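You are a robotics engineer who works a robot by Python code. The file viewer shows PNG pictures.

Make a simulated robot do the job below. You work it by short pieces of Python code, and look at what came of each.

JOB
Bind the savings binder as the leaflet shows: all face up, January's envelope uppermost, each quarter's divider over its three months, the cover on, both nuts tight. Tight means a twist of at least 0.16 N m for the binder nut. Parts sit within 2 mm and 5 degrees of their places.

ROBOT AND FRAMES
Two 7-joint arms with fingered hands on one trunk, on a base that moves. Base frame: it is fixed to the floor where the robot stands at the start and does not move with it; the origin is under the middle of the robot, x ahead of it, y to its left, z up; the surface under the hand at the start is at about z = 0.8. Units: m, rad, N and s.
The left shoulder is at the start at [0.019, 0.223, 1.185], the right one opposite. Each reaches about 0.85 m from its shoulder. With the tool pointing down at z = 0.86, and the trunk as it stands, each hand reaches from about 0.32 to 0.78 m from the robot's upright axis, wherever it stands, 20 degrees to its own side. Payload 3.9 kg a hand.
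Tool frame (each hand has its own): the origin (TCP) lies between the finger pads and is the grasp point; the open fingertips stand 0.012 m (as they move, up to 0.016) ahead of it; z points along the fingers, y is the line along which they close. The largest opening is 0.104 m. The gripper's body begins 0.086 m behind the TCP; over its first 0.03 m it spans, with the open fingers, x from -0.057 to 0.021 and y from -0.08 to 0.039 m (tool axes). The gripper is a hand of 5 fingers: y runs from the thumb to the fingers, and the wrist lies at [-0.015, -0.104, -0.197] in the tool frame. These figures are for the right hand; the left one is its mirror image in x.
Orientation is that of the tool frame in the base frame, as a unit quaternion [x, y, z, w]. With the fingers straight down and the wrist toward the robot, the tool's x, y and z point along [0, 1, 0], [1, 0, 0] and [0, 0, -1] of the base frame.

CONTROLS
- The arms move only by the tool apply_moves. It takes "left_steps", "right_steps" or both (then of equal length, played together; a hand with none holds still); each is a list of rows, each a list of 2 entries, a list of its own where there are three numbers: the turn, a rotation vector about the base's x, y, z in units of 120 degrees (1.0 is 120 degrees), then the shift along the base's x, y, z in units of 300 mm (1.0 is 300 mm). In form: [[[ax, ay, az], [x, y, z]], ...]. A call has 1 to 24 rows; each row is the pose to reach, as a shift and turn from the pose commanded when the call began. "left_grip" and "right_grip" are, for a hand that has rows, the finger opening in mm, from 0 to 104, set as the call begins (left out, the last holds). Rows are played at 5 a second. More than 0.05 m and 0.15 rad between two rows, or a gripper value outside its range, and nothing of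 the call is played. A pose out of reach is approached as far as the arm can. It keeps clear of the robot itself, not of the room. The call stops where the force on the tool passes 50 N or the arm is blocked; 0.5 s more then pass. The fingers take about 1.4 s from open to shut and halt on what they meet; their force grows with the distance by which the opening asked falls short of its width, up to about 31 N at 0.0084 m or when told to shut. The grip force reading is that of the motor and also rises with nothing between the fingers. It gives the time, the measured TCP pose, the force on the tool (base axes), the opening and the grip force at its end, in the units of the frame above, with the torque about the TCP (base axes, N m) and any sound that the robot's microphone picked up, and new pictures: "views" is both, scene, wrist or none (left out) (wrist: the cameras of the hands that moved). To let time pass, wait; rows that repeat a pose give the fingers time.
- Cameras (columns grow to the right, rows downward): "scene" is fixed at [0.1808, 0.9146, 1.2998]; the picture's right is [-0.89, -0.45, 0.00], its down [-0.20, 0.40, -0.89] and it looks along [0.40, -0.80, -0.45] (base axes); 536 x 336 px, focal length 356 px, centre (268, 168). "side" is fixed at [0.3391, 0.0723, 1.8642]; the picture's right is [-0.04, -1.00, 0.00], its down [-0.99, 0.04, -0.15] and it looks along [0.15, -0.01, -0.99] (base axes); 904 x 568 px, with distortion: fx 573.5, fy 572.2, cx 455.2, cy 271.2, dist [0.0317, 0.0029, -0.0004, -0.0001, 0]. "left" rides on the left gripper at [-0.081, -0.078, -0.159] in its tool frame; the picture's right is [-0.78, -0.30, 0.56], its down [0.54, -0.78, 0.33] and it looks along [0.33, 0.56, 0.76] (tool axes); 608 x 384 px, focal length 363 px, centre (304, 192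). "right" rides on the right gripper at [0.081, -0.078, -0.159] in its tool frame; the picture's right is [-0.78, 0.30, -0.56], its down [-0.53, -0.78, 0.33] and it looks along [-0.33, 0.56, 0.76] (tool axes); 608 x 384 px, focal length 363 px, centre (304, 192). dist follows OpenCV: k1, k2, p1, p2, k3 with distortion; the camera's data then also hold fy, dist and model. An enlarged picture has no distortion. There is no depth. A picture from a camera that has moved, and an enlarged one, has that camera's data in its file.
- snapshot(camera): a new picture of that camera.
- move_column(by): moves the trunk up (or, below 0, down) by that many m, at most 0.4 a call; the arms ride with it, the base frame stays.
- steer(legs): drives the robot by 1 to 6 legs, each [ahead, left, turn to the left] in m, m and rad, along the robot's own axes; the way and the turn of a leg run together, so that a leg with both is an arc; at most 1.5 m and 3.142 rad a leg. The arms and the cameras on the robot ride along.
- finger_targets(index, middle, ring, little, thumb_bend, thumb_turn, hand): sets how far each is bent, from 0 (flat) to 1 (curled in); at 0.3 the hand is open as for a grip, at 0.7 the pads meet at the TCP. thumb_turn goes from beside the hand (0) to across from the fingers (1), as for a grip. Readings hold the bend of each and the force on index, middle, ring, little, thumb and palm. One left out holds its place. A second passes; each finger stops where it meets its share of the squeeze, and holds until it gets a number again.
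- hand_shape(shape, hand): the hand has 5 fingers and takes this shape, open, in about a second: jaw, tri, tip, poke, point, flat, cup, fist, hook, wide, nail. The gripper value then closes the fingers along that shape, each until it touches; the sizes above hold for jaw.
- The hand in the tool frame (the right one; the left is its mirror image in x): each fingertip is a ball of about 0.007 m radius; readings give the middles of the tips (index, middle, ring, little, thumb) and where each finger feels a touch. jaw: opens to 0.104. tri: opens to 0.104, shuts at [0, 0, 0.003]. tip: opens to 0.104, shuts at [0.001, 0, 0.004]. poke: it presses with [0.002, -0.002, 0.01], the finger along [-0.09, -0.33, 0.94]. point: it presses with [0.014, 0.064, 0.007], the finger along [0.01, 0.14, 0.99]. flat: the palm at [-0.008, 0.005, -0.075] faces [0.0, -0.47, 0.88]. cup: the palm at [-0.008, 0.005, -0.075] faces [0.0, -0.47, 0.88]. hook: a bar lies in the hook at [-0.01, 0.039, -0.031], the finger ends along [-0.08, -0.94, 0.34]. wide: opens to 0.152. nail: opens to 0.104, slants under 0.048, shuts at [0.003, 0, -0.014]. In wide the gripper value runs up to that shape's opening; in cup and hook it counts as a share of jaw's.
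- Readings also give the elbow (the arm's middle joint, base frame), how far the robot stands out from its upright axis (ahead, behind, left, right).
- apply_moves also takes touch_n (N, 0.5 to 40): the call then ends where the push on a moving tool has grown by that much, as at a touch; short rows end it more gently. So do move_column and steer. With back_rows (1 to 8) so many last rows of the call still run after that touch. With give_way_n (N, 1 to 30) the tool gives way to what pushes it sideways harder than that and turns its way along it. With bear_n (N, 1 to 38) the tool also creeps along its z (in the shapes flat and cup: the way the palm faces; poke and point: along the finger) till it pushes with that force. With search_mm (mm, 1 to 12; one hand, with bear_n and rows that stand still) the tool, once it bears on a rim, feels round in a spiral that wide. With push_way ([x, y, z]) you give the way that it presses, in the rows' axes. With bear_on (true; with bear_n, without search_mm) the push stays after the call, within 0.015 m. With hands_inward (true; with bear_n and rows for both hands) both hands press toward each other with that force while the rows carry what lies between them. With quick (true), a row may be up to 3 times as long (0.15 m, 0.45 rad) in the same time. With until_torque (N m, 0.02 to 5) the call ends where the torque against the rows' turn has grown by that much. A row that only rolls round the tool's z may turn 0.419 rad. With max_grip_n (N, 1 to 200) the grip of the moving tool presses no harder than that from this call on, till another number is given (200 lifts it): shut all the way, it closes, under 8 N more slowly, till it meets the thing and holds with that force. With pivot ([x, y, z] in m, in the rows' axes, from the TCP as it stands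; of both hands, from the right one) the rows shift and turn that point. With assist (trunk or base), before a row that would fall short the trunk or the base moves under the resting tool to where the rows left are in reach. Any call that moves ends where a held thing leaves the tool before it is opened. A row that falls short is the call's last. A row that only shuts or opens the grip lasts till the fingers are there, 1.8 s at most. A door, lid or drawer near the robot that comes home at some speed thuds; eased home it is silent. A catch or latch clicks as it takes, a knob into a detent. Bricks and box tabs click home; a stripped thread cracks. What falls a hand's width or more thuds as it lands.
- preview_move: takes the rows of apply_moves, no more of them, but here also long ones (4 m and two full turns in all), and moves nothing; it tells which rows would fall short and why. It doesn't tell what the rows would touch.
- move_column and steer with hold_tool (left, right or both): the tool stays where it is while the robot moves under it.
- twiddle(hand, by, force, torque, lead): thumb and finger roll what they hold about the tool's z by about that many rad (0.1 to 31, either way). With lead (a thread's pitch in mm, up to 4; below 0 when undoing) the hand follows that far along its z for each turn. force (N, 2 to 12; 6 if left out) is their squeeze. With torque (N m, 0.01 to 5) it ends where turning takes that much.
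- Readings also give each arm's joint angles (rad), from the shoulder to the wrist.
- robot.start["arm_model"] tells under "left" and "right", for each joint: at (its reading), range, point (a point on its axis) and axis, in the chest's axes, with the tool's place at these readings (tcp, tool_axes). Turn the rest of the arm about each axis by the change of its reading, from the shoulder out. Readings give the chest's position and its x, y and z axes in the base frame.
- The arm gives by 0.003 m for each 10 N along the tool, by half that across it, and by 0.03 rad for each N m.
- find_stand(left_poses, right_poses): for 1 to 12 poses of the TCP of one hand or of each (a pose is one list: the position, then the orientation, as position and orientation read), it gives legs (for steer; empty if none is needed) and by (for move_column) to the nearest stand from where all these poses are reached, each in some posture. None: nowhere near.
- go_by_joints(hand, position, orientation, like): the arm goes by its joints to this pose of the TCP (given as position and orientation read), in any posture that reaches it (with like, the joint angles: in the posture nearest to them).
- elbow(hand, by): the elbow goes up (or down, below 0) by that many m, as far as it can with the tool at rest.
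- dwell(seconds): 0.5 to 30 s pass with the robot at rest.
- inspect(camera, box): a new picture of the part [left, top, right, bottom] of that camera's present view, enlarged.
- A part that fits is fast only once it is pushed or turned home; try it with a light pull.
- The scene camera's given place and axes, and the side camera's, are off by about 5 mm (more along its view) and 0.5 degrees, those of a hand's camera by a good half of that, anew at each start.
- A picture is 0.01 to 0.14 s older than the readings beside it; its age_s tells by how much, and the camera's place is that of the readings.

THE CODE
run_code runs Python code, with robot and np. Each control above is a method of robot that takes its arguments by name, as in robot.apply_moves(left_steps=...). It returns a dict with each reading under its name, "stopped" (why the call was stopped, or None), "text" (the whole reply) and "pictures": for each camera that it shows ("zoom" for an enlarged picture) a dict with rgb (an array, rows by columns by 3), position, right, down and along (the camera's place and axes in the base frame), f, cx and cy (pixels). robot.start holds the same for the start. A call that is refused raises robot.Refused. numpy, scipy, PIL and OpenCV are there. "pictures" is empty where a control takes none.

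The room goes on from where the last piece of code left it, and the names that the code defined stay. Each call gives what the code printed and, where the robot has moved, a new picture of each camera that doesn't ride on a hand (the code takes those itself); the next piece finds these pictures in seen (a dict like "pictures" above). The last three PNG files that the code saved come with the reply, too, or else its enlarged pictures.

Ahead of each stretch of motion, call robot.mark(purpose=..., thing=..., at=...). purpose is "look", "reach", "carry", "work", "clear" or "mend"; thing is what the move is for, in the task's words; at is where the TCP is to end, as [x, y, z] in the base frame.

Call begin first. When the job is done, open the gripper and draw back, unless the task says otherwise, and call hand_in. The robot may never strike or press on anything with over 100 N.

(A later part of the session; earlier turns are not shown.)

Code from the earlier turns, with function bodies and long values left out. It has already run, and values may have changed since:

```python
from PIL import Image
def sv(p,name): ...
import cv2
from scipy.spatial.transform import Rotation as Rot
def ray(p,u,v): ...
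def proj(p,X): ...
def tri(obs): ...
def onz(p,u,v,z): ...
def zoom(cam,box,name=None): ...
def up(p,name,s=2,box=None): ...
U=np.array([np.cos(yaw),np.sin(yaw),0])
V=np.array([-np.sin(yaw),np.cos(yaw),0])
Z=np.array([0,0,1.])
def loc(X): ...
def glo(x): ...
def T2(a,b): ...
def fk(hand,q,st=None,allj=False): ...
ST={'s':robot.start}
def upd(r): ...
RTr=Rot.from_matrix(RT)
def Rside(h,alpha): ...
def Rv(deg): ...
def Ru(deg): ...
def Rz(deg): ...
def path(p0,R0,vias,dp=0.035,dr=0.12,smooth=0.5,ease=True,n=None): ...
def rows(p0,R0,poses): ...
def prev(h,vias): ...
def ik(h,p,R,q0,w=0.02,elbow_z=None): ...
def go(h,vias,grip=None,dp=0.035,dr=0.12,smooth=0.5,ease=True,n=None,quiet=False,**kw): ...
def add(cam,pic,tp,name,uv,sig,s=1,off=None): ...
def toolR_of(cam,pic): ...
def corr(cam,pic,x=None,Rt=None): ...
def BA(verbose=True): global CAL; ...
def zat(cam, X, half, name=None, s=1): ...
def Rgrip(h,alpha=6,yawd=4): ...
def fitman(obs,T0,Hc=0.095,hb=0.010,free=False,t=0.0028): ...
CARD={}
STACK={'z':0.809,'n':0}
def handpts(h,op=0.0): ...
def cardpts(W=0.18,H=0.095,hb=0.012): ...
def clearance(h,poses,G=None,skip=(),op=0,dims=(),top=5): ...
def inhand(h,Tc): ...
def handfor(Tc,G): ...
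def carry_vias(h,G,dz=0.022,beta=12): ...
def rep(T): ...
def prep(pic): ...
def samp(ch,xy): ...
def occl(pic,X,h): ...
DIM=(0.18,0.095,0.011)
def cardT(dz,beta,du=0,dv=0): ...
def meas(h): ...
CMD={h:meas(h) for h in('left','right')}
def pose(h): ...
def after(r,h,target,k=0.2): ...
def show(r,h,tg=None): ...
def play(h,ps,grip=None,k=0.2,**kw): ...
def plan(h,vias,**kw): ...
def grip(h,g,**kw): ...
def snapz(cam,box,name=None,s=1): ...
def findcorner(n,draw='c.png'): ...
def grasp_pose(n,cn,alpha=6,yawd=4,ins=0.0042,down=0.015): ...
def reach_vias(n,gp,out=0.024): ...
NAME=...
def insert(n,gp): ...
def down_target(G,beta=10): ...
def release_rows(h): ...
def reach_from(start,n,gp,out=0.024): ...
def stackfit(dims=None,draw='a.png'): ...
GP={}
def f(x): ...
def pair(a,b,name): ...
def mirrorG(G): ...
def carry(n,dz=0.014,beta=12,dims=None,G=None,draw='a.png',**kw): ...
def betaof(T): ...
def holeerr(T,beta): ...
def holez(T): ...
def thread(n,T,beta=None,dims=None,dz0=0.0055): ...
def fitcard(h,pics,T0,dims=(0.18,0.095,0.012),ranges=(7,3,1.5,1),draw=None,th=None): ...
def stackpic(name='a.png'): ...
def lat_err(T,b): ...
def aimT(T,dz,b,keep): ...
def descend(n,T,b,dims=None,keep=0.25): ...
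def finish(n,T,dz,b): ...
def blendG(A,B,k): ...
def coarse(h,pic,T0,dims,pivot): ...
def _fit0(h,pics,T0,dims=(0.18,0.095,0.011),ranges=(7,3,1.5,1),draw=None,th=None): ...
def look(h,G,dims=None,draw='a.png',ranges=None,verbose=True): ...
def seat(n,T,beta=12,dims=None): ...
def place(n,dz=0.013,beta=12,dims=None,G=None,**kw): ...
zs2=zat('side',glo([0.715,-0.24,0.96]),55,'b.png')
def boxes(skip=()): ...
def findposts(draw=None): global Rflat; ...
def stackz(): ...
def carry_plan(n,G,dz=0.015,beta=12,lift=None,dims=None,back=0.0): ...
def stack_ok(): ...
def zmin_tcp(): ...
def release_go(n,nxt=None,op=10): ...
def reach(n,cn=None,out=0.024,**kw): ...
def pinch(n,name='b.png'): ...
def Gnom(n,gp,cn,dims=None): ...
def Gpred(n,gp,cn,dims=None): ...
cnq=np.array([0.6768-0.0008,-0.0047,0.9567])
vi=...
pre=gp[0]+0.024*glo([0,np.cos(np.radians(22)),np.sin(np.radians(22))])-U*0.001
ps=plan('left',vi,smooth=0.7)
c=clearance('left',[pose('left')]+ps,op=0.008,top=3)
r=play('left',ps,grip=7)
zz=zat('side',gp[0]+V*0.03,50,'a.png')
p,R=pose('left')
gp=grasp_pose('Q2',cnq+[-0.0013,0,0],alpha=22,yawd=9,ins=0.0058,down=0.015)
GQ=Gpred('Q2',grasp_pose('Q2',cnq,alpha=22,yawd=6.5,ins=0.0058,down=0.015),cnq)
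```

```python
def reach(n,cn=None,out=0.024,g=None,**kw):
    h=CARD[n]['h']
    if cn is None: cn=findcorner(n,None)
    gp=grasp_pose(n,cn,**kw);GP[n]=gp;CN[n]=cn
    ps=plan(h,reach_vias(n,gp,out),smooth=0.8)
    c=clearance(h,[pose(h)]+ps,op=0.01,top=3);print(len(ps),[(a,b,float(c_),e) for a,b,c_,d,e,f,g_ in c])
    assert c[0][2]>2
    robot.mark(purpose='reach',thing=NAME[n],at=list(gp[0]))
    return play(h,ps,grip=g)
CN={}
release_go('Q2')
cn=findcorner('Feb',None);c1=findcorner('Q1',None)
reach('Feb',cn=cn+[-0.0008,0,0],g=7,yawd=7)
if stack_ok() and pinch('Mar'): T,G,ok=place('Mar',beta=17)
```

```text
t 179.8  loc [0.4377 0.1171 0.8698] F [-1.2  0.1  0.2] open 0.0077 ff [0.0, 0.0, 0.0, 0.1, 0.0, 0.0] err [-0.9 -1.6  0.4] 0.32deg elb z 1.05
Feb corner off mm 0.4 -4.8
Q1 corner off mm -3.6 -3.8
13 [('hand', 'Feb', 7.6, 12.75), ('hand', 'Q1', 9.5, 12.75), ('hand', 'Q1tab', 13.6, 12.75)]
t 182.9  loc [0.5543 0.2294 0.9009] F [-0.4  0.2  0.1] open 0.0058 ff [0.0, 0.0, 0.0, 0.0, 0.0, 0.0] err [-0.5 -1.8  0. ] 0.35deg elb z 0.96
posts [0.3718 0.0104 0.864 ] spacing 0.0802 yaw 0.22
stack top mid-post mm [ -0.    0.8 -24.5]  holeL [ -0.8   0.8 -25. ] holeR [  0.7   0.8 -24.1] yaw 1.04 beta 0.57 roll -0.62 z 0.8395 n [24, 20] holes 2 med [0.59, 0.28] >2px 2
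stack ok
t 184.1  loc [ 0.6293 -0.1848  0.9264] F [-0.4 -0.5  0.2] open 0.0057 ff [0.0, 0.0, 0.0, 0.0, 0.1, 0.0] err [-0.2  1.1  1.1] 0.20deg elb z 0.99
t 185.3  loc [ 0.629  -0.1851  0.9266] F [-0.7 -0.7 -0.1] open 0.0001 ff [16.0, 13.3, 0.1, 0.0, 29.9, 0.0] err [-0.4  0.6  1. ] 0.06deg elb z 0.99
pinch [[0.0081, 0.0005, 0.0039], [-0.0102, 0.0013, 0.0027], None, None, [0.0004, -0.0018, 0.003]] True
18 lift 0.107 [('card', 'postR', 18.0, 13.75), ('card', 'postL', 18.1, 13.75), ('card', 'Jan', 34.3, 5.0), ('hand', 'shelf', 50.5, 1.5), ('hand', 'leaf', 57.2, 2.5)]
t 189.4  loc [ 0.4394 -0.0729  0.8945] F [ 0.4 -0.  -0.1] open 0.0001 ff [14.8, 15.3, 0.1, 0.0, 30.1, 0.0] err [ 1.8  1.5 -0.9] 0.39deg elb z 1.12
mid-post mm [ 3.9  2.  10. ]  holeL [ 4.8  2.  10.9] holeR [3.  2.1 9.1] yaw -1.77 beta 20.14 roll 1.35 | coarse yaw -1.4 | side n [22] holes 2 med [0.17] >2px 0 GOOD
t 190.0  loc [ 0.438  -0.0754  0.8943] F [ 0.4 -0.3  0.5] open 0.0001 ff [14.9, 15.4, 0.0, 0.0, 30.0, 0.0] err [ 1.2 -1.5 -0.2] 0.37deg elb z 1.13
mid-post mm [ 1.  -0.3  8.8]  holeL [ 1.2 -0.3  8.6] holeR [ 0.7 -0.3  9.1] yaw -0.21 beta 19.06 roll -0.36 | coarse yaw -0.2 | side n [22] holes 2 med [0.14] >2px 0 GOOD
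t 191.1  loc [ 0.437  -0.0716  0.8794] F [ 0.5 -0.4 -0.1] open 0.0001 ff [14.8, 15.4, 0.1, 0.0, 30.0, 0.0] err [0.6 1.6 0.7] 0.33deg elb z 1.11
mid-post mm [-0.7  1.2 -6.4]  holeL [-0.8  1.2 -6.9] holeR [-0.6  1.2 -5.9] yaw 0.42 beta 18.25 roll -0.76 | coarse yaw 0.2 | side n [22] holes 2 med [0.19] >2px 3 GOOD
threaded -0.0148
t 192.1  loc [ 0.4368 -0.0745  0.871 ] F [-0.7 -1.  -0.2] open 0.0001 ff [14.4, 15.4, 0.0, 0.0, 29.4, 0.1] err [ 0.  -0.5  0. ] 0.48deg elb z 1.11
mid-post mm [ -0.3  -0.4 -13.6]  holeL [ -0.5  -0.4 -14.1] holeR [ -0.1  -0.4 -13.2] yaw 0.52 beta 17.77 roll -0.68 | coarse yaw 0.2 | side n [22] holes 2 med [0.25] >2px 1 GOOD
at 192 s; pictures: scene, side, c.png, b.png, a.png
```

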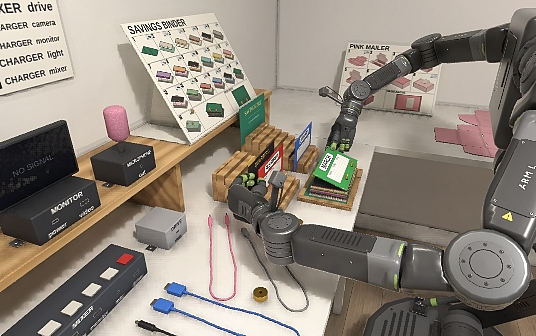

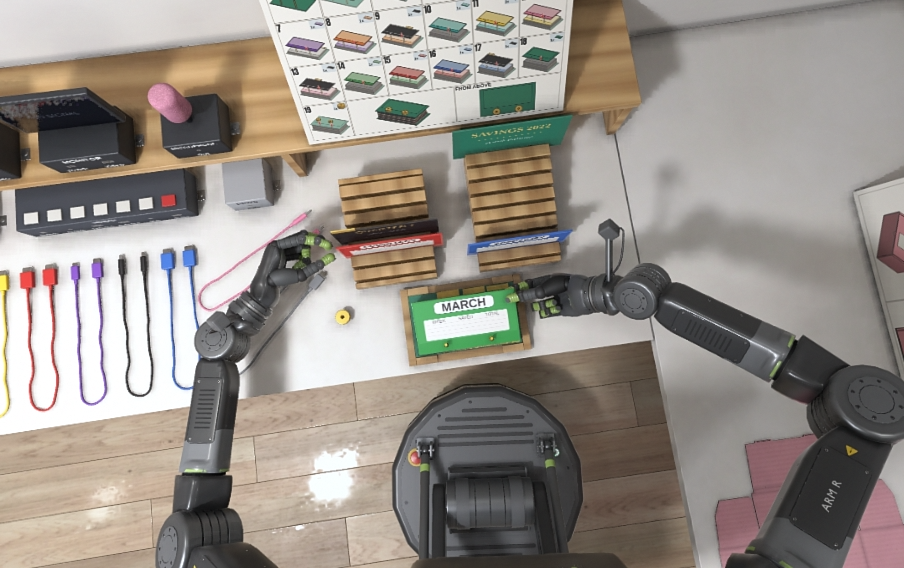

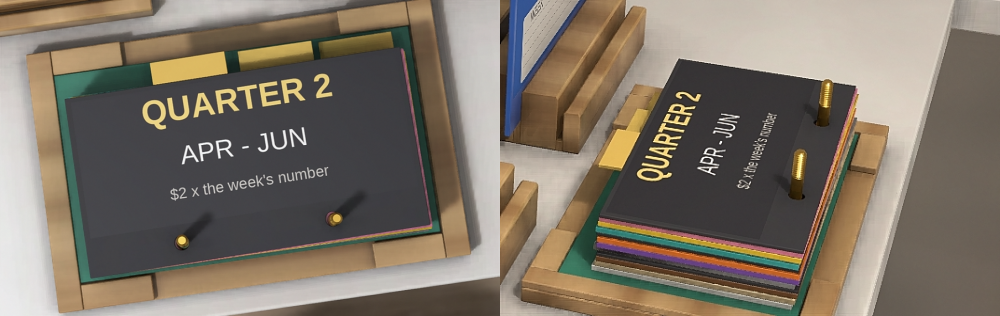

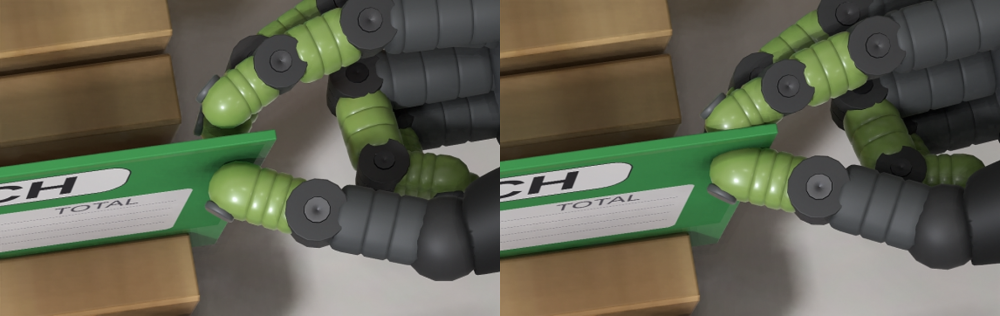

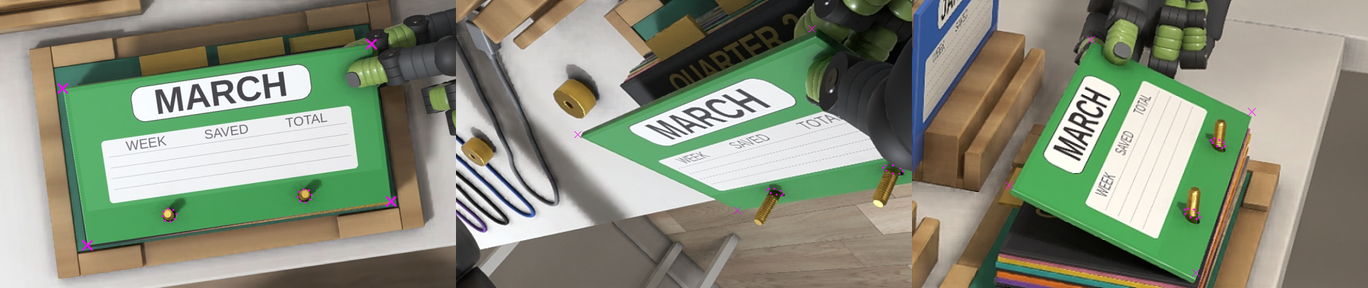

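```python
release_go('Mar')
reach('Jan')
if stack_ok() and pinch('Feb'): T,G,ok=place('Feb',beta=16)
```

```text
t 193.2  loc [ 0.4344 -0.0996  0.8725] F [-0.1 -1.2  0.2] open 0.0114 ff [0.1, 0.0, 0.0, 0.0, 0.0, 0.1] err [-2.4 -1.6  0.5] 0.42deg elb z 1.11
Jan corner off mm 0.8 0.2
12 [('hand', 'Jan', 11.1, 11.75), ('hand', 'stack', 18.9, 0.0), ('hand', 'rackR', 29.3, 0.0)]
t 196.2  loc [ 0.5335 -0.2101  0.8926] F [-1.2  0.3  0.3] open 0.0126 ff [0.0, 0.0, 0.0, 0.0, 0.1, 0.1] err [ 0.2 -0.4 -0.1] 0.28deg elb z 0.96
posts [0.3714 0.01   0.864 ] spacing 0.0803 yaw -0.03
stack top mid-post mm [  0.4  -0.  -22.3]  holeL [  0.8  -0.  -23. ] holeR [  0.    0.  -21.6] yaw -0.54 beta 0.77 roll -0.99 z 0.8417 n [24, 20] holes 2 med [0.72, 0.43] >2px 5
stack ok
t 197.4  loc [0.5547 0.2058 0.9   ] F [-0.2  0.5 -0.4] open 0.0058 ff [0.0, 0.3, 0.0, 0.0, 0.0, 0.0] err [-0.1 -1.4 -0.9] 0.17deg elb z 0.96
t 198.7  loc [0.5548 0.2059 0.9   ] F [-0.1  0.1 -0.3] open 0.0000 ff [15.4, 14.5, 0.1, 0.1, 30.2, 0.0] err [ 0.  -1.  -0.7] 0.14deg elb z 0.96
pinch [[-0.0086, 0.0034, 0.0023], [0.0085, 0.0026, 0.0026], None, None, [-0.0005, -0.0001, 0.0031]] True
18 lift 0.107 [('card', 'Q1', 16.2, 0.0), ('card', 'postR', 18.3, 13.75), ('card', 'postL', 18.4, 13.75), ('hand', 'shelf', 127.1, 2.5), ('hand', 'leaf', 131.7, 3.0)]
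t 202.8  loc [0.4341 0.0927 0.8916] F [-0.4  0.4 -0.4] open 0.0000 ff [14.5, 15.5, 0.0, 0.1, 29.8, 0.1] err [-1.2 -2.6 -0.2] 0.06deg elb z 1.09
mid-post mm [-2.7 -0.6 11.3]  holeL [-2.2 -0.6 10.2] holeR [-3.3 -0.5 12.4] yaw -0.29 beta 17.46 roll -1.59 | coarse yaw -0.6 | side n [22] holes 2 med [0.28] >2px 0 GOOD
t 204.3  loc [0.4346 0.0944 0.8769] F [ 0.  -0.6 -0.7] open 0.0000 ff [14.6, 15.2, 0.0, 0.0, 29.6, 0.0] err [-1.7 -1.   1.1] 0.15deg elb z 1.09
mid-post mm [-0.1  0.2 -6.7]  holeL [-0.1  0.2 -7. ] holeR [-0.   0.2 -6.4] yaw 0.16 beta 16.96 roll -0.43 | coarse yaw 0.2 | side n [22] holes 2 med [0.26] >2px 2 GOOD
threaded -0.0092
at 204 s; pictures: scene, side, c.png, b.png, a.png
```

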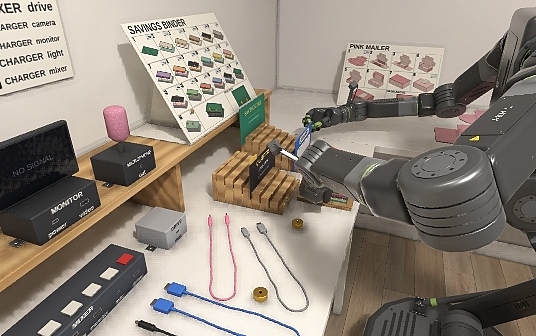

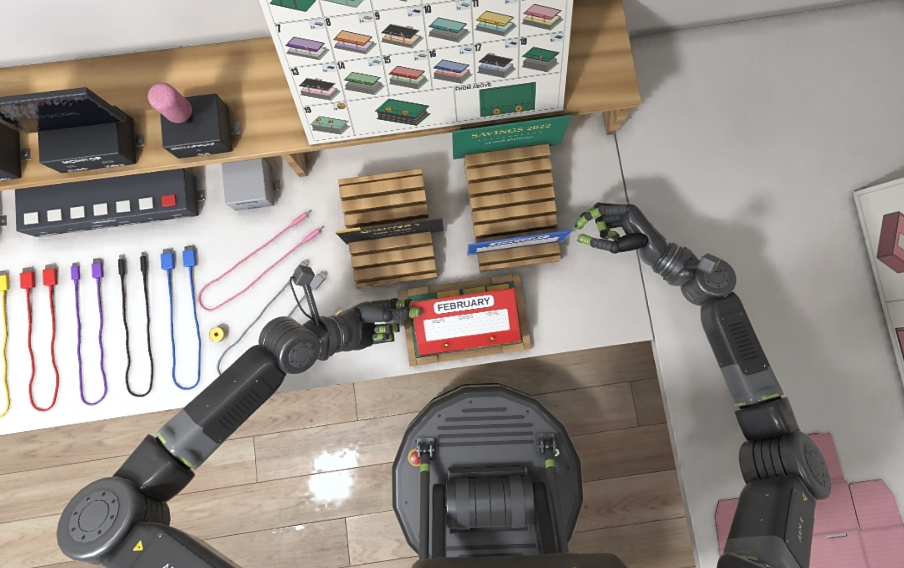

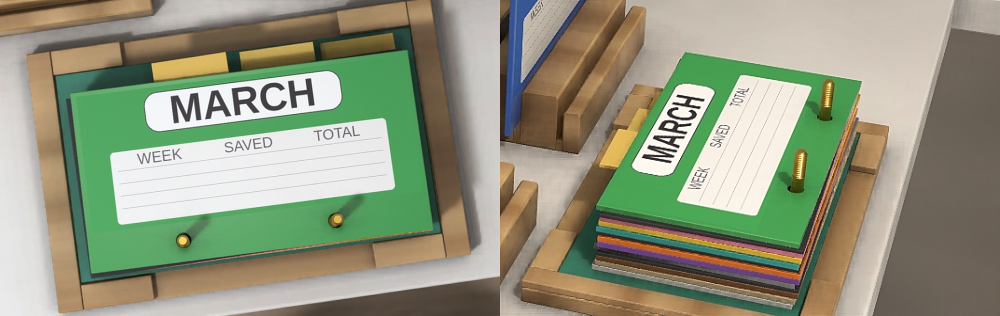

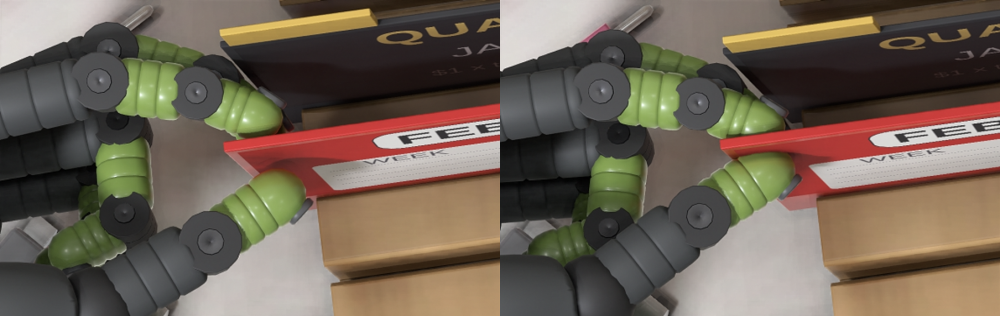

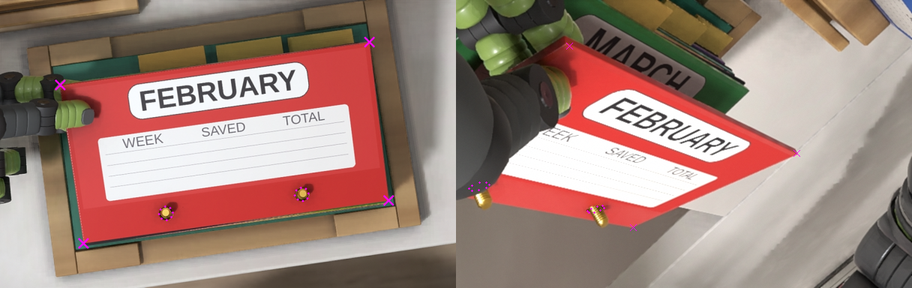

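```python
CARD['Q1'].update(vL=0.205,vR=0.025)
cn=findcorner('Q1',None)
zq=zat('side',glo([0.58,0.115,0.92]),70)
im=np.ascontiguousarray(np.asarray(zq['rgb']).astype(np.uint8))
for X in(cn,cn+[0,-0.18,0],cn+[0,0,0.013],cn+[0,0,-0.095]): cv2.circle(im,tuple(int(round(a)) for a in proj(zq,glo(X))),2,(255,0,255),-1)
Image.fromarray(im[180:420]).save('a.png');print(cn)
```

```text
Q1 corner off mm -3.8 -1.0
[0.5758 0.204  0.924 ]
at 204 s; pictures: a.png
```

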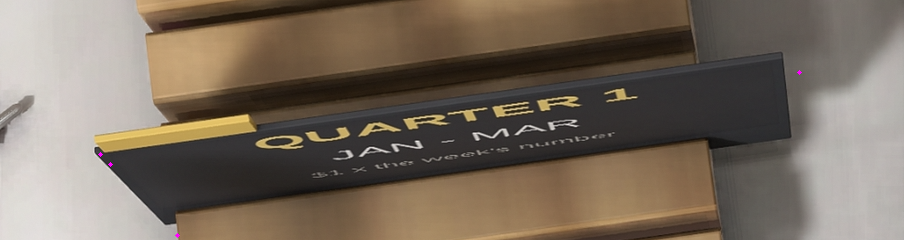

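```python
cn=np.array([0.5805,0.2078,0.924]);CARD['Q1'].update(vL=0.2078,vR=0.0278)
release_go('Feb')
reach('Q1',cn=cn)
if stack_ok() and pinch('Jan'): T,G,ok=place('Jan',beta=17)
```

```text
t 205.4  loc [0.4351 0.1203 0.8786] F [ 0.4  0.7 -0.1] open 0.0109 ff [0.1, 0.0, 0.0, 0.0, 0.1, 0.1] err [-1.1  0.8  1.8] 0.15deg elb z 1.10
12 [('hand', 'Q1tab', 10.3, 11.5), ('hand', 'Q1', 11.3, 11.75), ('hand', 'stack', 21.1, 0.0)]
t 208.4  loc [0.581  0.2268 0.9105] F [ 0.8 -0.6 -0.2] open 0.0111 ff [0.0, 0.1, 0.0, 0.0, 0.0, 0.0] err [ 0.9 -0.8  1.5] 0.33deg elb z 0.98
posts [0.3715 0.0103 0.864 ] spacing 0.0802 yaw 0.05
stack top mid-post mm [  0.3  -0.2 -19.4]  holeL [  0.2  -0.2 -20.1] holeR [  0.5  -0.2 -18.7] yaw 0.23 beta 0.70 roll -1.01 z 0.8446 n [24, 20] holes 2 med [0.27, 0.38] >2px 5
stack ok
t 209.6  loc [ 0.532  -0.1862  0.8924] F [0.  0.2 0.3] open 0.0126 ff [0.0, 0.1, 0.0, 0.0, 0.0, 0.1] err [-1.2 -0.5 -0.3] 0.21deg elb z 0.95
t 210.8  loc [ 0.5319 -0.1861  0.8921] F [-0.3 -0.3  0. ] open 0.0007 ff [13.4, 13.6, 0.0, 0.1, 26.9, 0.1] err [-1.1 -0.3 -0.6] 0.16deg elb z 0.95
pinch [[0.0104, -0.0005, 0.0027], [-0.0088, -0.0001, 0.0031], None, None, [0.0011, -0.002, 0.0021]] True
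16 lift 0.055 [('card', 'postR', 18.4, 11.75), ('card', 'postL', 18.5, 11.75), ('hand', 'stack', 32.7, 11.75), ('hand', 'shelf', 149.1, 2.25), ('hand', 'leaf', 155.9, 2.75)]
t 214.5  loc [ 0.4374 -0.0761  0.8957] F [ 0.5  0.  -0.7] open 0.0000 ff [14.0, 14.0, 0.0, 0.1, 27.8, 0.1] err [ 0.5 -1.6 -0.1] 0.31deg elb z 1.12
mid-post mm [ 0.4  0.9 19.3]  holeL [ 0.9  0.9 18.6] holeR [-0.2  0.9 20.1] yaw -0.61 beta 9.88 roll -1.11 | coarse yaw -1.0 | side n [22] holes 2 med [0.15] >2px 0 GOOD
t 216.3  loc [ 0.4363 -0.0758  0.8758] F [ 1.3 -1.4 -0.3] open 0.0000 ff [14.1, 14.4, 0.1, 0.1, 28.5, 0.1] err [-0.3 -0.8 -0.3] 0.25deg elb z 1.10
mid-post mm [-0.7  1.4 -2.3]  holeL [-0.9  1.4 -1.3] holeR [-0.6  1.4 -3.3] yaw -0.11 beta 14.47 roll 1.46 | coarse yaw 0.6 | side n [21] holes 2 med [0.2] >2px 1 GOOD
threaded -0.004
at 216 s; pictures: scene, side, c.png, b.png, a.png
```

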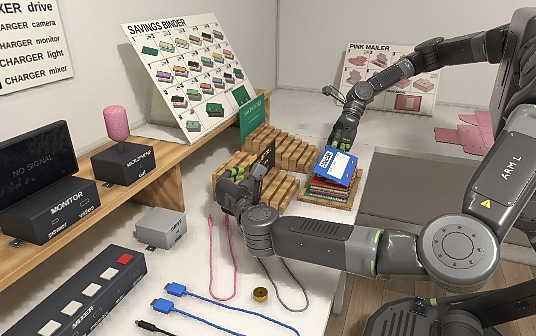

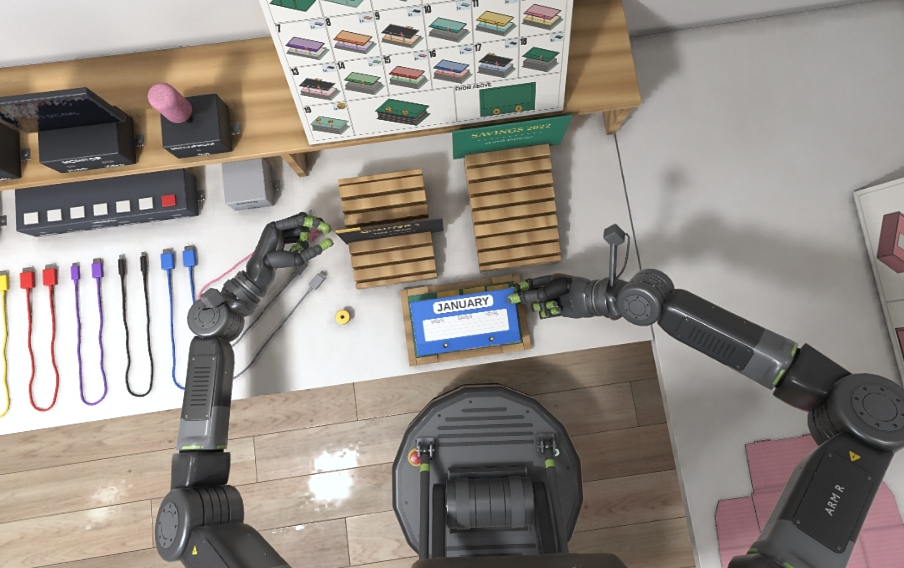

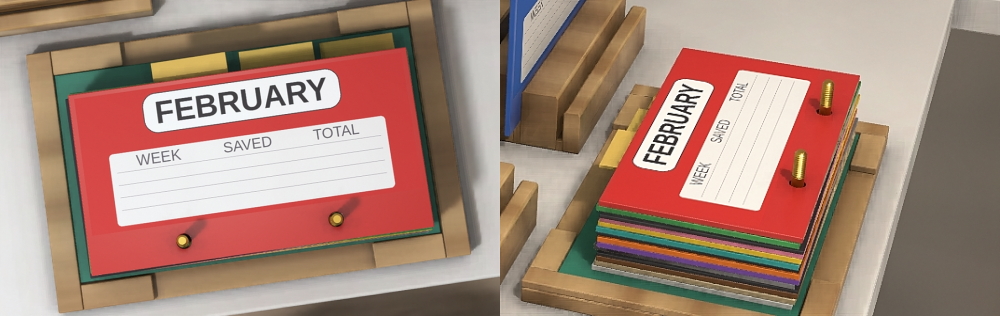

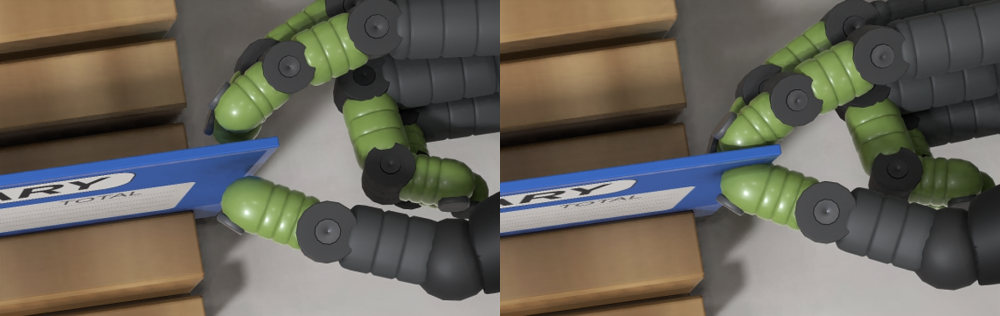

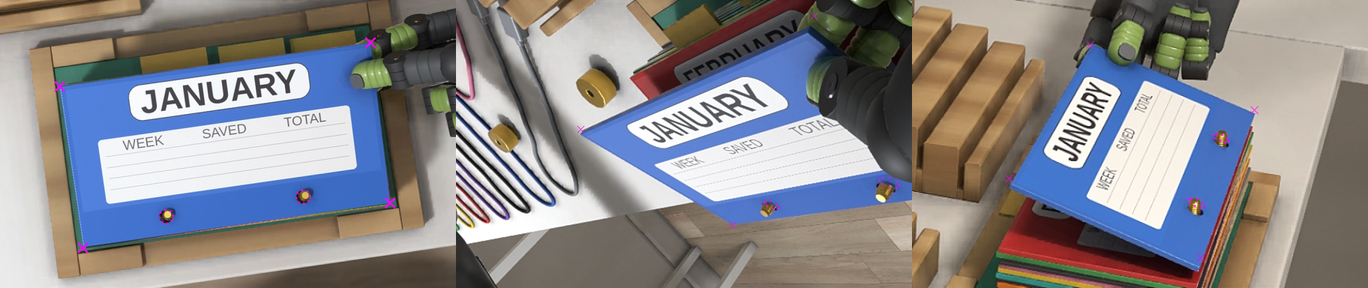

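```python
sc0=corr('scene',robot.start['pictures']['scene'])
def onv(p,u,v,vv):
    o,d=ray(p,u,v);o=loc(o);d=loc(d);return o+d*(vv-o[1])/d[1]
a=onv(sc0,120,24,0.2247);b=onv(sc0,189.5,143,0.2247);print(a,b,'lean',np.degrees(np.arctan2(a[0]-b[0],a[2]-b[2])))
print('leaflet BR',loc(onz(zs2,231,251,0.9635)))
zc=zat('side',glo([0.70,-0.104,0.95]),75,'a.png')
DC=(0.196,0.113,0.014)
Tc0=(glo([0.7003,-0.1037,0.9827-0.099]),Rv(-90)*RTr)
for X in([0.7037,-0.2017,0.9827],[0.7003,-0.2017,0.9827],[0.7003,-0.2017,0.8697],[0.7037,-0.0057,0.9827],[0.7003,-0.0057,0.8697],[0.7003,-0.029,0.9016],[0.7003,-0.179,0.9016],[0.493,-0.179,0.8366]): print(X,proj(zc,glo(X)).round(0))
sr=zat('scene',glo([0.6,-0.03,0.86]),45,'b.png',2)
for i in range(9): print(i,(2*proj(sr,glo([0.5088+0.024*i-0.003,-0.029,0.8046+0.008*i+0.032]))).round(0),end=' ')
```

```text
[0.8734 0.2247 1.2263] [0.727  0.2247 0.9655] lean 29.306113380161555
leaflet BR [ 0.7253 -0.1944  0.9635]
[0.7037, -0.2017, 0.9827] [824. 173.]
[0.7003, -0.2017, 0.9827] [826. 185.]
[0.7003, -0.2017, 0.8697] [750. 339.]
[0.7037, -0.0057, 0.9827] [101. 268.]
[0.7003, -0.0057, 0.8697] [105. 425.]
[0.7003, -0.029, 0.9016] [183. 377.]
[0.7003, -0.179, 0.9016] [693. 310.]
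[0.493, -0.179, 0.8366] [ 768. 1041.]
0 [891. 478.] 1 [800. 434.] 2 [710. 391.] 3 [620. 348.] 4 [532. 306.] 5 [444. 264.] 6 [356. 222.] 7 [269. 180.] 8 [183. 139.]
at 216 s; pictures: a.png, b.png
```

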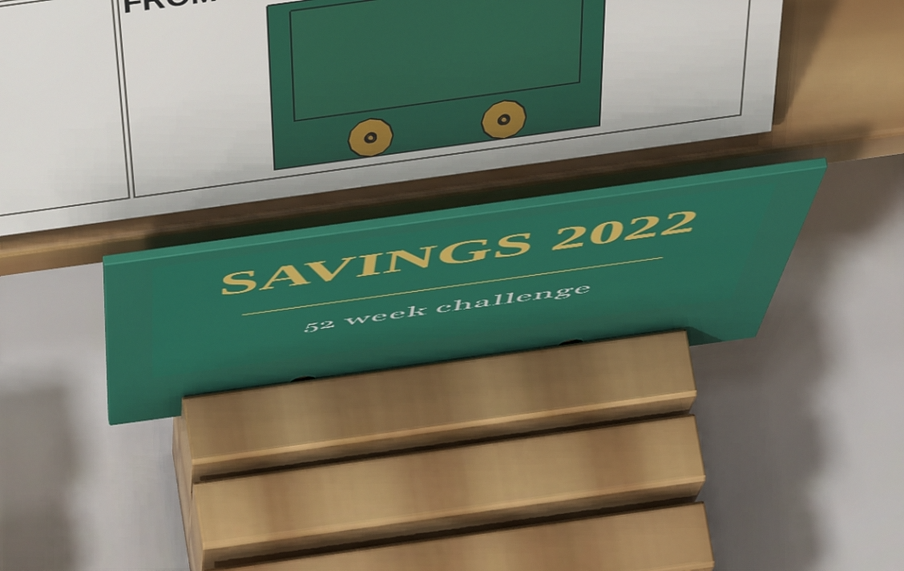

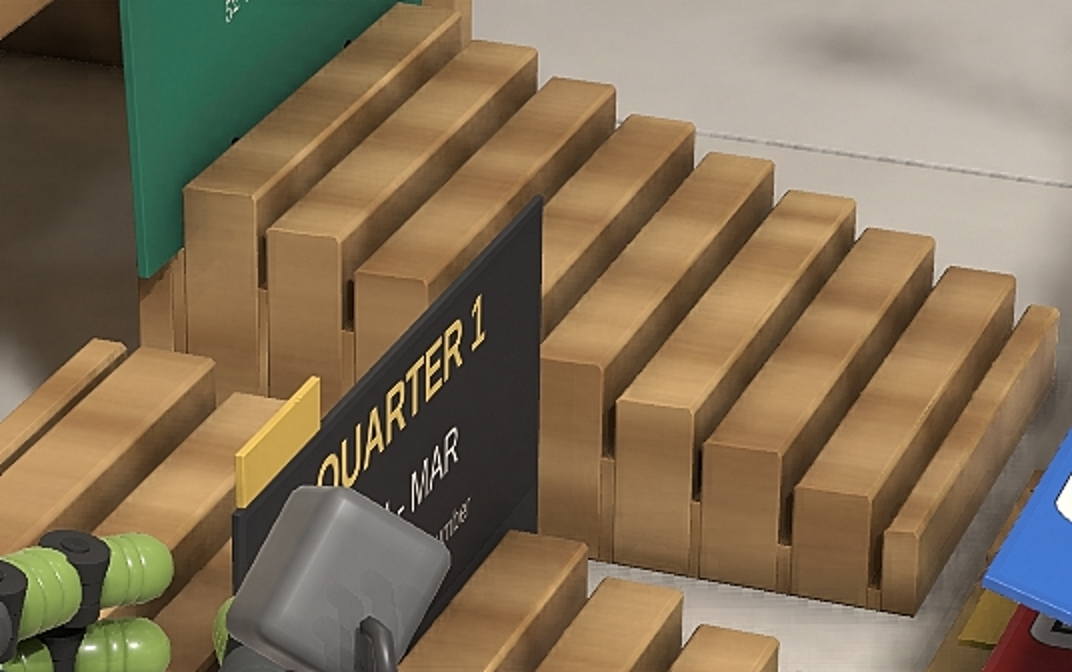

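```python
_hp=handpts
def handpts(h,op=0.0):
    S=_hp(h,op).copy();S[7,1]+=0.004;S[6,1]+=0.002;S[2,1]+=0.001
    return S
_boxes3=boxes
def boxes(skip=()):
    B=_boxes3(skip)
    for k in list(B):
        if k.startswith('rack'): B[k][1][2]-=0.012
        if k.startswith('leaf'): del B[k]
    for k in range(40):
        z0=0.9615+0.003*k;B['leaf%d'%k]=([0.7226+max(0,z0+0.0015-0.9635)*0.56,-0.1955,z0],[0.95,0.225,z0+0.003])
    return B
CARD['Cover'].update(u=0.7055,vR=-0.2017,vL=-0.0057)
cc=np.array([0.7055,-0.2017,0.9827])
def cover_gp(al,yw,dmin=0.0058,du=-0.001):
    R=Rside('right',al);R=R*Rot.from_rotvec([np.radians(-yw),0,0])
    tips=loc(R.apply([[0.009,0,0.004],[-0.009,0,0.003],[0,0,0.0025]]))
    return glo([cc[0]+du,cc[1]+dmin-tips[:,1].min(),cc[2]-dmin-tips[:,2].max()]),R
print(loc(cover_gp(50,10)[1].apply([0,0,1])))
for al in(45,55,65):
    for yw in(5,10,14):
        g=cover_gp(al,yw);zt=glo([0,np.cos(np.radians(al)),-np.sin(np.radians(al))])
        c=clearance('right',[(g[0]-0.025*zt,g[1]),g],op=0.008,skip=('Cover',),top=2)
        print(al,yw,loc(g[0]),[(b,float(d),e,pt) for a,b,d,_,e,_,pt in c])
```

```text
[ 0.1736  0.633  -0.7544]
45 5 [ 0.7045 -0.1916  0.9734] [('shelf', -2.0, 0.75, 5), ('leaf', 0.8, 0.75, 5)]
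45 10 [ 0.7045 -0.1916  0.9733] [('shelf', -1.8, 0.75, 5), ('leaf', 0.7, 0.75, 5)]
45 14 [ 0.7045 -0.1916  0.9733] [('shelf', -1.5, 0.75, 5), ('leaf', 0.7, 0.75, 5)]
55 5 [ 0.7045 -0.1902  0.975 ] [('shelf', -0.3, 0.75, 5), ('leaf', -0.1, 0.75, 6)]
55 10 [ 0.7045 -0.1902  0.975 ] [('shelf', 0.2, 0.75, 5), ('leaf', 1.4, 0.75, 5)]
55 14 [ 0.7045 -0.1902  0.9749] [('shelf', 0.6, 0.75, 5), ('leaf', 1.6, 0.75, 5)]
65 5 [ 0.7045 -0.189   0.9767] [('leaf', -1.5, 0.75, 6), ('shelf', 2.1, 0.75, 5)]
65 10 [ 0.7045 -0.189   0.9767] [('leaf', 0.2, 0.75, 6), ('shelf', 2.7, 0.75, 5)]
65 14 [ 0.7045 -0.189   0.9766] [('leaf', 1.5, 0.75, 6), ('shelf', 3.2, 0.75, 5)]
at 216 s; pictures: none, as the robot has not moved
```

```python
al=55;gpC=cover_gp(al,10,du=-0.006);ztC=glo([0,np.cos(np.radians(al)),-np.sin(np.radians(al))])
insC=[(gpC[0]-d*ztC+U*du,gpC[1]) for d,du in((0.028,0.005),(0.019,0.005),(0.011,0.0045),(0.005,0.003),(0.0,0.0))]
print(clearance('right',insC,op=0.010,skip=('Cover',),top=3))
ccU=np.array([0.7007,-0.2017,0.9827])
GC=Gpred('Cover',cover_gp(al,7,du=-0.005),ccU,DC)
for b in(10,14):
    pe=handfor(cardT(-0.007,b),GC);print(b,loc(pe[0]),clearance('right',[pe],op=0.008,top=4))
    q=ST['s']['right_joint angles']
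    for P in (gpC,(gpC[0]+Z*0.06,gpC[1]),pe):
        q,e,el,wr=ik('right',P[0],P[1],q);print(q.round(2),round(e,4),loc(el),loc(wr))
rr=release_rows('right');l=loc(rr[-1][0]);R=rr[-1][1];rv=(gpC[1]*R.inv()).as_rotvec();pl=loc(insC[0][0])
viC=[(glo([l[0]+0.02,l[1]-0.04,0.93]),Rot.from_rotvec(rv*0.2)*R),(glo([0.60,-0.2,1.02]),Rot.from_rotvec(rv*0.8)*R),(glo(pl+[-0.012,-0.008,0.018]),gpC[1],0.03),insC[0]+(0.018,)]
psC=path(*rr[-1],viC,smooth=0.7);print(len(psC),clearance('right',[rr[-1]]+psC,op=0.01,top=4))
pe=handfor(cardT(0.02,13),GC);rv2=(pe[1]*gpC[1].inv()).as_rotvec()
seq=[rr[-1]]+psC[1::2]+[gpC,(gpC[0]+Z*0.06,gpC[1]),(glo([0.57,-0.14,1.02]),Rot.from_rotvec(rv2*0.6)*gpC[1]),pe,handfor(cardT(-0.007,13),GC)]
print(robot.preview_move(right_steps=rows(*pose('right'),seq))['text'])
```

```text
[('hand', 'leaf', np.float64(2.9), 'row', 3.75, 'pt', 6), ('hand', 'shelf', np.float64(3.1), 'row', 3.75, 'pt', 5), ('hand', 'brR', np.float64(60.4), 'row', 2.75, 'pt', 12)]
10 [ 0.4602 -0.0757  0.8717] [('hand', 'stack', np.float64(8.3), 'row', 0.0, 'pt', 5), ('hand', 'rackR', np.float64(10.2), 'row', 0.0, 'pt', 7), ('hand', 'frame', np.float64(25.5), 'row', 0.0, 'pt', 7), ('hand', 'table', np.float64(34.7), 'row', 0.0, 'pt', 7)]
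[ 1.48  0.5  -1.58  0.96  1.74 -0.48  0.5 ] 0.0001 [ 0.2752 -0.3925  1.1491] [ 0.5624 -0.3035  1.1107]
[ 1.58  0.51 -1.59  1.    1.74 -0.57  0.56] 0.0 [ 0.2746 -0.3976  1.1803] [ 0.5625 -0.3036  1.1707]
[ 1.37  0.21 -1.69  0.76  2.13 -1.56  0.97] 0.0 [ 0.3051 -0.3042  1.1105] [ 0.5733 -0.191   1.0265]
14 [ 0.4589 -0.0757  0.8779] [('hand', 'stack', np.float64(12.2), 'row', 0.0, 'pt', 6), ('hand', 'rackR', np.float64(18.5), 'row', 0.0, 'pt', 7), ('hand', 'frame', np.float64(33.8), 'row', 0.0, 'pt', 7), ('hand', 'table', np.float64(43.1), 'row', 0.0, 'pt', 7)]
[ 1.48  0.5  -1.58  0.96  1.74 -0.48  0.5 ] 0.0001 [ 0.2752 -0.3925  1.1491] [ 0.5624 -0.3035  1.1107]
[ 1.58  0.51 -1.59  1.    1.74 -0.57  0.56] 0.0 [ 0.2746 -0.3976  1.1803] [ 0.5625 -0.3036  1.1707]
[ 1.41  0.27 -1.73  0.9   2.13 -1.46  1.01] 0.0 [ 0.3019 -0.3247  1.1231] [ 0.561  -0.191   1.0401]
16 [('hand', 'Cover', np.float64(8.1), 'row', 15.75, 'pt', 15), ('hand', 'leaf', np.float64(16.7), 'row', 15.75, 'pt', 0), ('hand', 'stack', np.float64(21.0), 'row', 0.0, 'pt', 5), ('hand', 'shelf', np.float64(22.2), 'row', 15.75, 'pt', 5)]
every row is in reach
right fingertips at the last pose, as now bent (base frame): [[0.468, -0.019, 0.872], [0.459, -0.035, 0.871], [0.504, -0.082, 0.899], [0.501, -0.095, 0.9], [0.46, -0.027, 0.883]]
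at 216 s; pictures: scene, side
```

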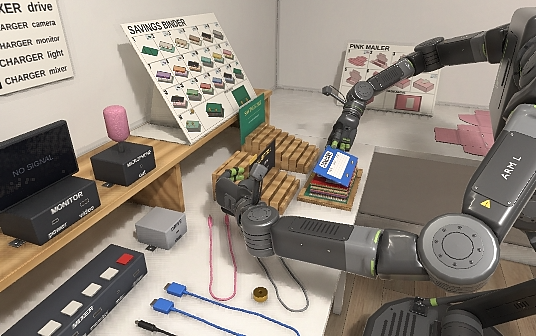

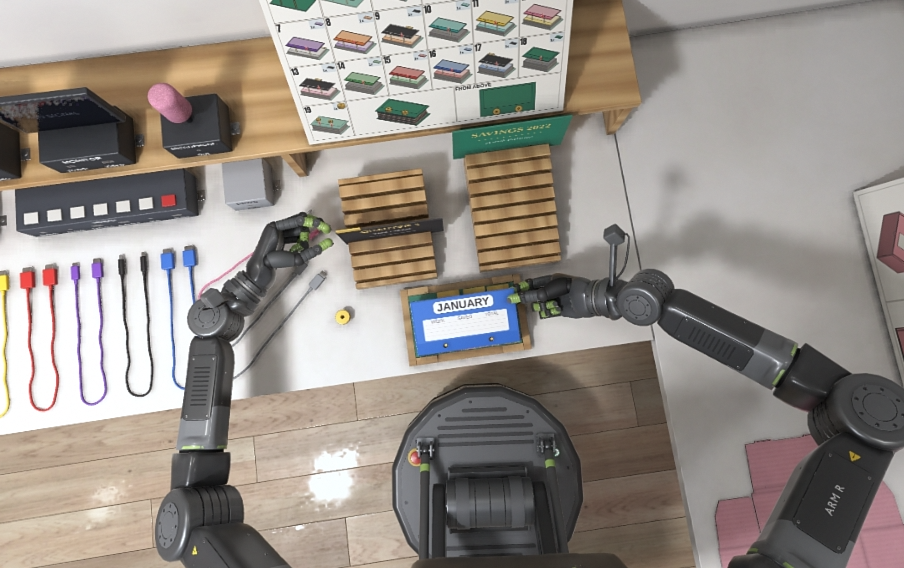

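```python
p,R=pose('right');R2=Rv(-2.5)*R;p2=p-U*0.0003
rr=[(p2+glo([0,-0.0008,0]),R2),(p2+glo([0,-0.007,0]),R2),(p2+glo([0,-0.024,0.001]),R2)]
robot.mark(purpose='clear',thing=NAME['Jan'],at=list(rr[-1][0]))
play('right',rr,grip=9,k=0);STACK['n']+=1;STACK['z']=0.809+0.00256*STACK['n']
ps=plan('right',viC,smooth=0.7);c=clearance('right',[pose('right')]+ps,op=0.01,top=2);assert c[0][2]>4
robot.mark(purpose='reach',thing='cover',at=list(gpC[0]))
r=play('right',ps);print(r['right_joint angles'],r['right_fingertips'])
if stack_ok() and pinch('Q1'): T,G,ok=place('Q1',beta=19)
```

```text
t 217.4  loc [ 0.4347 -0.0974  0.8786] F [-0.  -1.1  0.1] open 0.0111 ff [0.1, 0.1, 0.0, 0.0, 0.0, 0.0] err [-1.6  1.5  1.5] 0.21deg elb z 1.10
t 221.2  loc [ 0.7045 -0.2057  0.9972] F [ 0.3  0.5 -0.3] open 0.0082 ff [0.1, 0.0, 0.1, 0.1, 0.1, 0.0] err [ 0.   0.6 -0.7] 0.39deg elb z 1.15
[1.457, 0.511, -1.452, 0.935, 1.716, -0.581, 0.44] [[0.0092, 0.0106, 0.0036], [-0.0078, 0.0118, 0.0039], [-0.0254, -0.0071, -0.056], [-0.0357, -0.0077, -0.0617], [-0.0006, -0.0131, 0.0038]]
posts [0.3715 0.0104 0.864 ] spacing 0.0803 yaw -0.00
stack top mid-post mm [  0.5   0.1 -16.7]  holeL [  0.6   0.1 -17.4] holeR [  0.5   0.1 -16. ] yaw -0.06 beta 1.00 roll -0.99 z 0.8473 n [24, 20] holes 2 med [0.49, 0.52] >2px 3
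stack ok
t 222.4  loc [0.58   0.2029 0.9105] F [-0.5 -1.1  0.1] open 0.0111 ff [0.1, 0.0, 0.1, 0.0, 0.0, 0.0] err [-0.1 -0.7  1.5] 0.21deg elb z 0.97
t 223.6  loc [0.5801 0.203  0.9105] F [0.4 0.2 0.5] open 0.0000 ff [13.8, 12.4, 0.1, 0.0, 26.6, 0.0] err [-0.  -0.4  1.2] 0.17deg elb z 0.97
pinch [[-0.0085, 0.001, 0.0038], [0.0081, 0.0008, 0.0034], None, None, [-0.0007, -0.0003, 0.002]] True
16 lift 0.055 [('card', 'postR', 17.8, 11.75), ('card', 'postL', 17.9, 11.75), ('hand', 'stack', 28.4, 11.75), ('hand', 'shelf', 96.6, 1.75), ('hand', 'leaf', 103.7, 2.5)]
t 227.2  loc [0.4348 0.0939 0.8974] F [-0.  -0.2 -0.8] open 0.0000 ff [13.9, 14.1, 0.0, 0.0, 27.6, 0.1] err [-0.1 -2.1  1.3] 0.19deg elb z 1.09
mid-post mm [-3.1 -1.3 13.7]  holeL [-2.7 -1.3 14.7] holeR [-3.5 -1.3 12.8] yaw -1.01 beta 18.64 roll 1.39 | coarse yaw -0.6 | side n [22] holes 2 med [0.3] >2px 3 GOOD
t 227.8  loc [0.4377 0.0969 0.8896] F [-0.3 -0.4  0. ] open 0.0000 ff [14.2, 13.9, 0.0, 0.0, 28.2, 0.0] err [ 0.9 -0.8  1. ] 0.30deg elb z 1.09
mid-post mm [-0.1  0.4  6.7]  holeL [-0.1  0.4  6.3] holeR [-0.1  0.4  7.1] yaw 0.15 beta 18.96 roll -0.61 | coarse yaw 0.2 | side n [22] holes 2 med [0.34] >2px 3 GOOD
t 228.9  loc [0.4379 0.0967 0.8777] F [ 0.1 -0.   0.3] open 0.0000 ff [14.6, 13.5, 0.0, 0.1, 28.2, 0.0] err [ 1.  -0.4 -0.7] 0.33deg elb z 1.08
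mid-post mm [-0.7  0.9 -3.6]  holeL [-0.8  0.9 -3.7] holeR [-0.6  0.9 -3.5] yaw 0.21 beta 17.43 roll -0.13 | coarse yaw 0.2 | side n [22] holes 2 med [0.43] >2px 1 GOOD
threaded -0.004
at 229 s; pictures: scene, side, c.png, b.png, a.png
```

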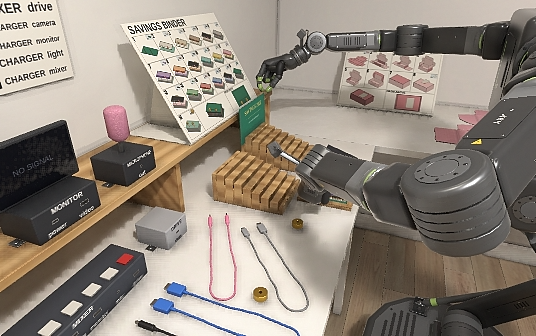

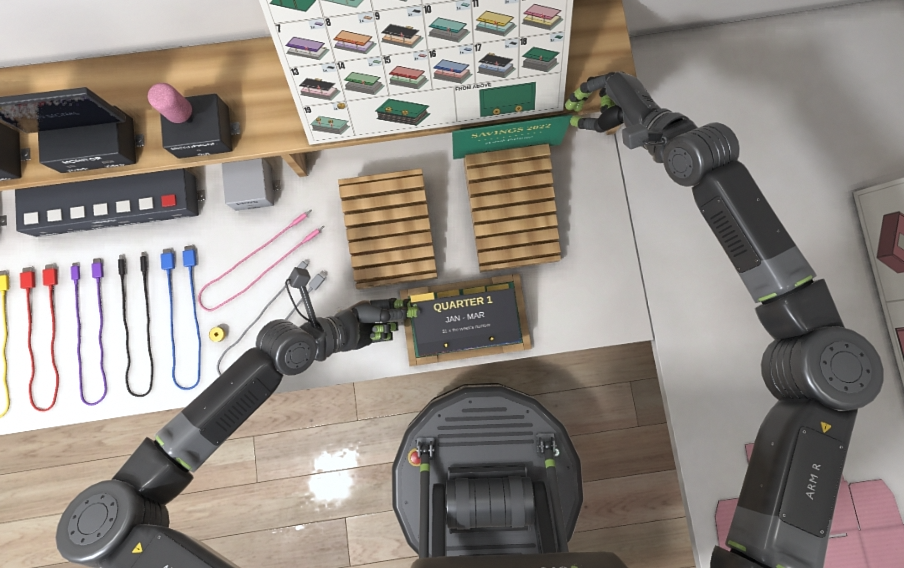

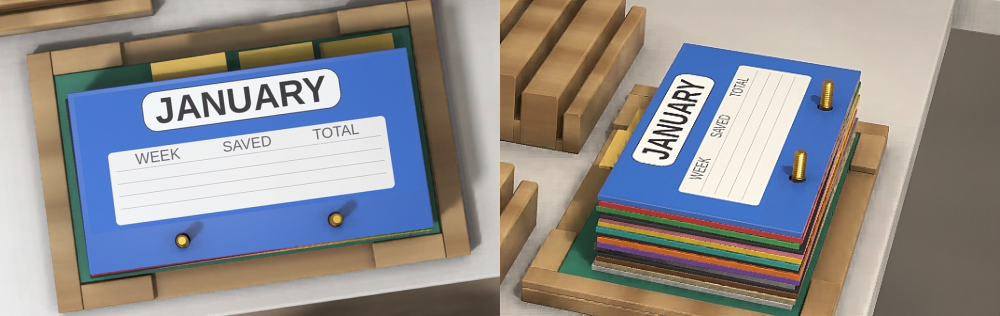

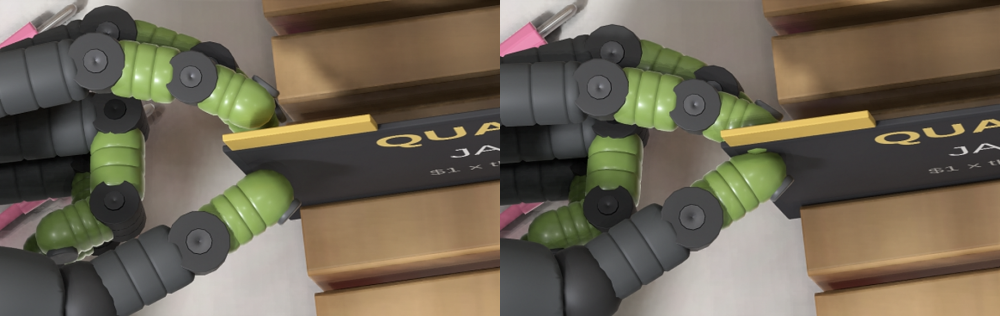

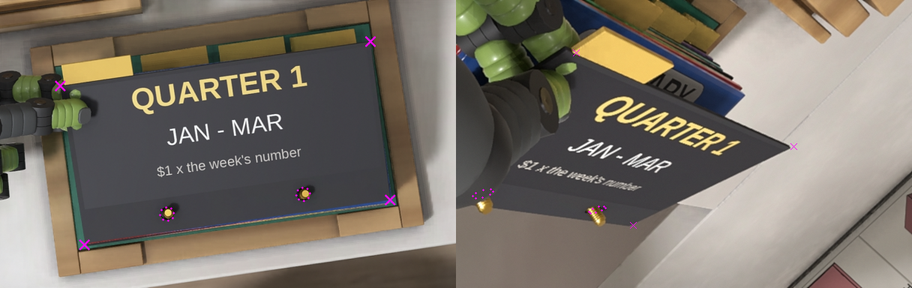

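```python
def Rdown(yawd): return Rz(yawd)*RTr*Rot.from_matrix(np.array([[0,1,0],[1,0,0],[0,0,-1.]]).T)
n1s=zat('side',glo([0.45,0.23,0.81]),24);n2s=zat('side',glo([0.451,0.46,0.81]),24)
n1c=zat('scene',glo([0.45,0.23,0.81]),18);n2c=zat('scene',glo([0.451,0.46,0.81]),20)
pair(n1s,n2s,'a.png');pair(n1c,n2c,'b.png')
for nm,P in (('nut1',[0.45,0.23,0.812]),('nut2',[0.451,0.46,0.812]),('postL',[0.3715,0.05,0.865]),('postR',[0.3715,-0.03,0.865])):
    for yw in(15,-15,-45):
        q,e,el,wr=ik('left',glo(P),Rdown(yw),[0.9,0.9,-0.9,1.9,1.3,-1.4,1.0]);print(nm,yw,q.round(2),round(e,4),loc(el).round(2))
```

```text
nut1 15 [ 0.64  1.   -1.04  2.1   0.37 -1.4   1.41] 0.0 [0.19 0.47 1.03]
nut1 -15 [ 0.61  1.15 -1.01  2.06  0.59 -0.95  0.87] 0.0 [0.16 0.5  1.06]
nut1 -45 [ 0.67  1.19 -1.03  1.91  1.17 -0.72 -0.01] 0.0 [0.16 0.51 1.08]
nut2 15 [ 0.61  1.52 -1.12  1.83  0.68 -0.66  1.18] 0.0 [0.1  0.54 1.16]
nut2 -15 [ 0.62  1.55 -1.13  1.67  1.52 -0.39 -0.04] 0.0001 [0.1  0.54 1.17]
nut2 -45 [-0.    1.09  0.07  1.42  1.61 -1.12 -0.98] 0.0 [0.09 0.51 1.03]
postL 15 [ 0.91  0.49 -1.35  2.23  0.35 -2.01  1.73] 0.0 [0.29 0.33 1.  ]
postL -15 [ 0.82  0.67 -1.23  2.31  0.38 -1.61  1.21] 0.0 [0.26 0.39 1.  ]
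postL -45 [ 0.82  0.81 -1.16  2.27  0.67 -1.21  0.65] 0.0 [0.24 0.43 1.02]
postR 15 [ 1.08  0.24 -1.51  2.03  0.47 -2.01  1.91] 0.0 [0.33 0.25 1.02]
postR -15 [ 0.93  0.4  -1.35  2.15  0.36 -1.7   1.31] 0.0 [0.3  0.31 0.99]
postR -45 [ 0.92  0.55 -1.27  2.15  0.59 -1.32  0.77] 0.0 [0.29 0.35 1.  ]
at 229 s; pictures: a.png, b.png
```

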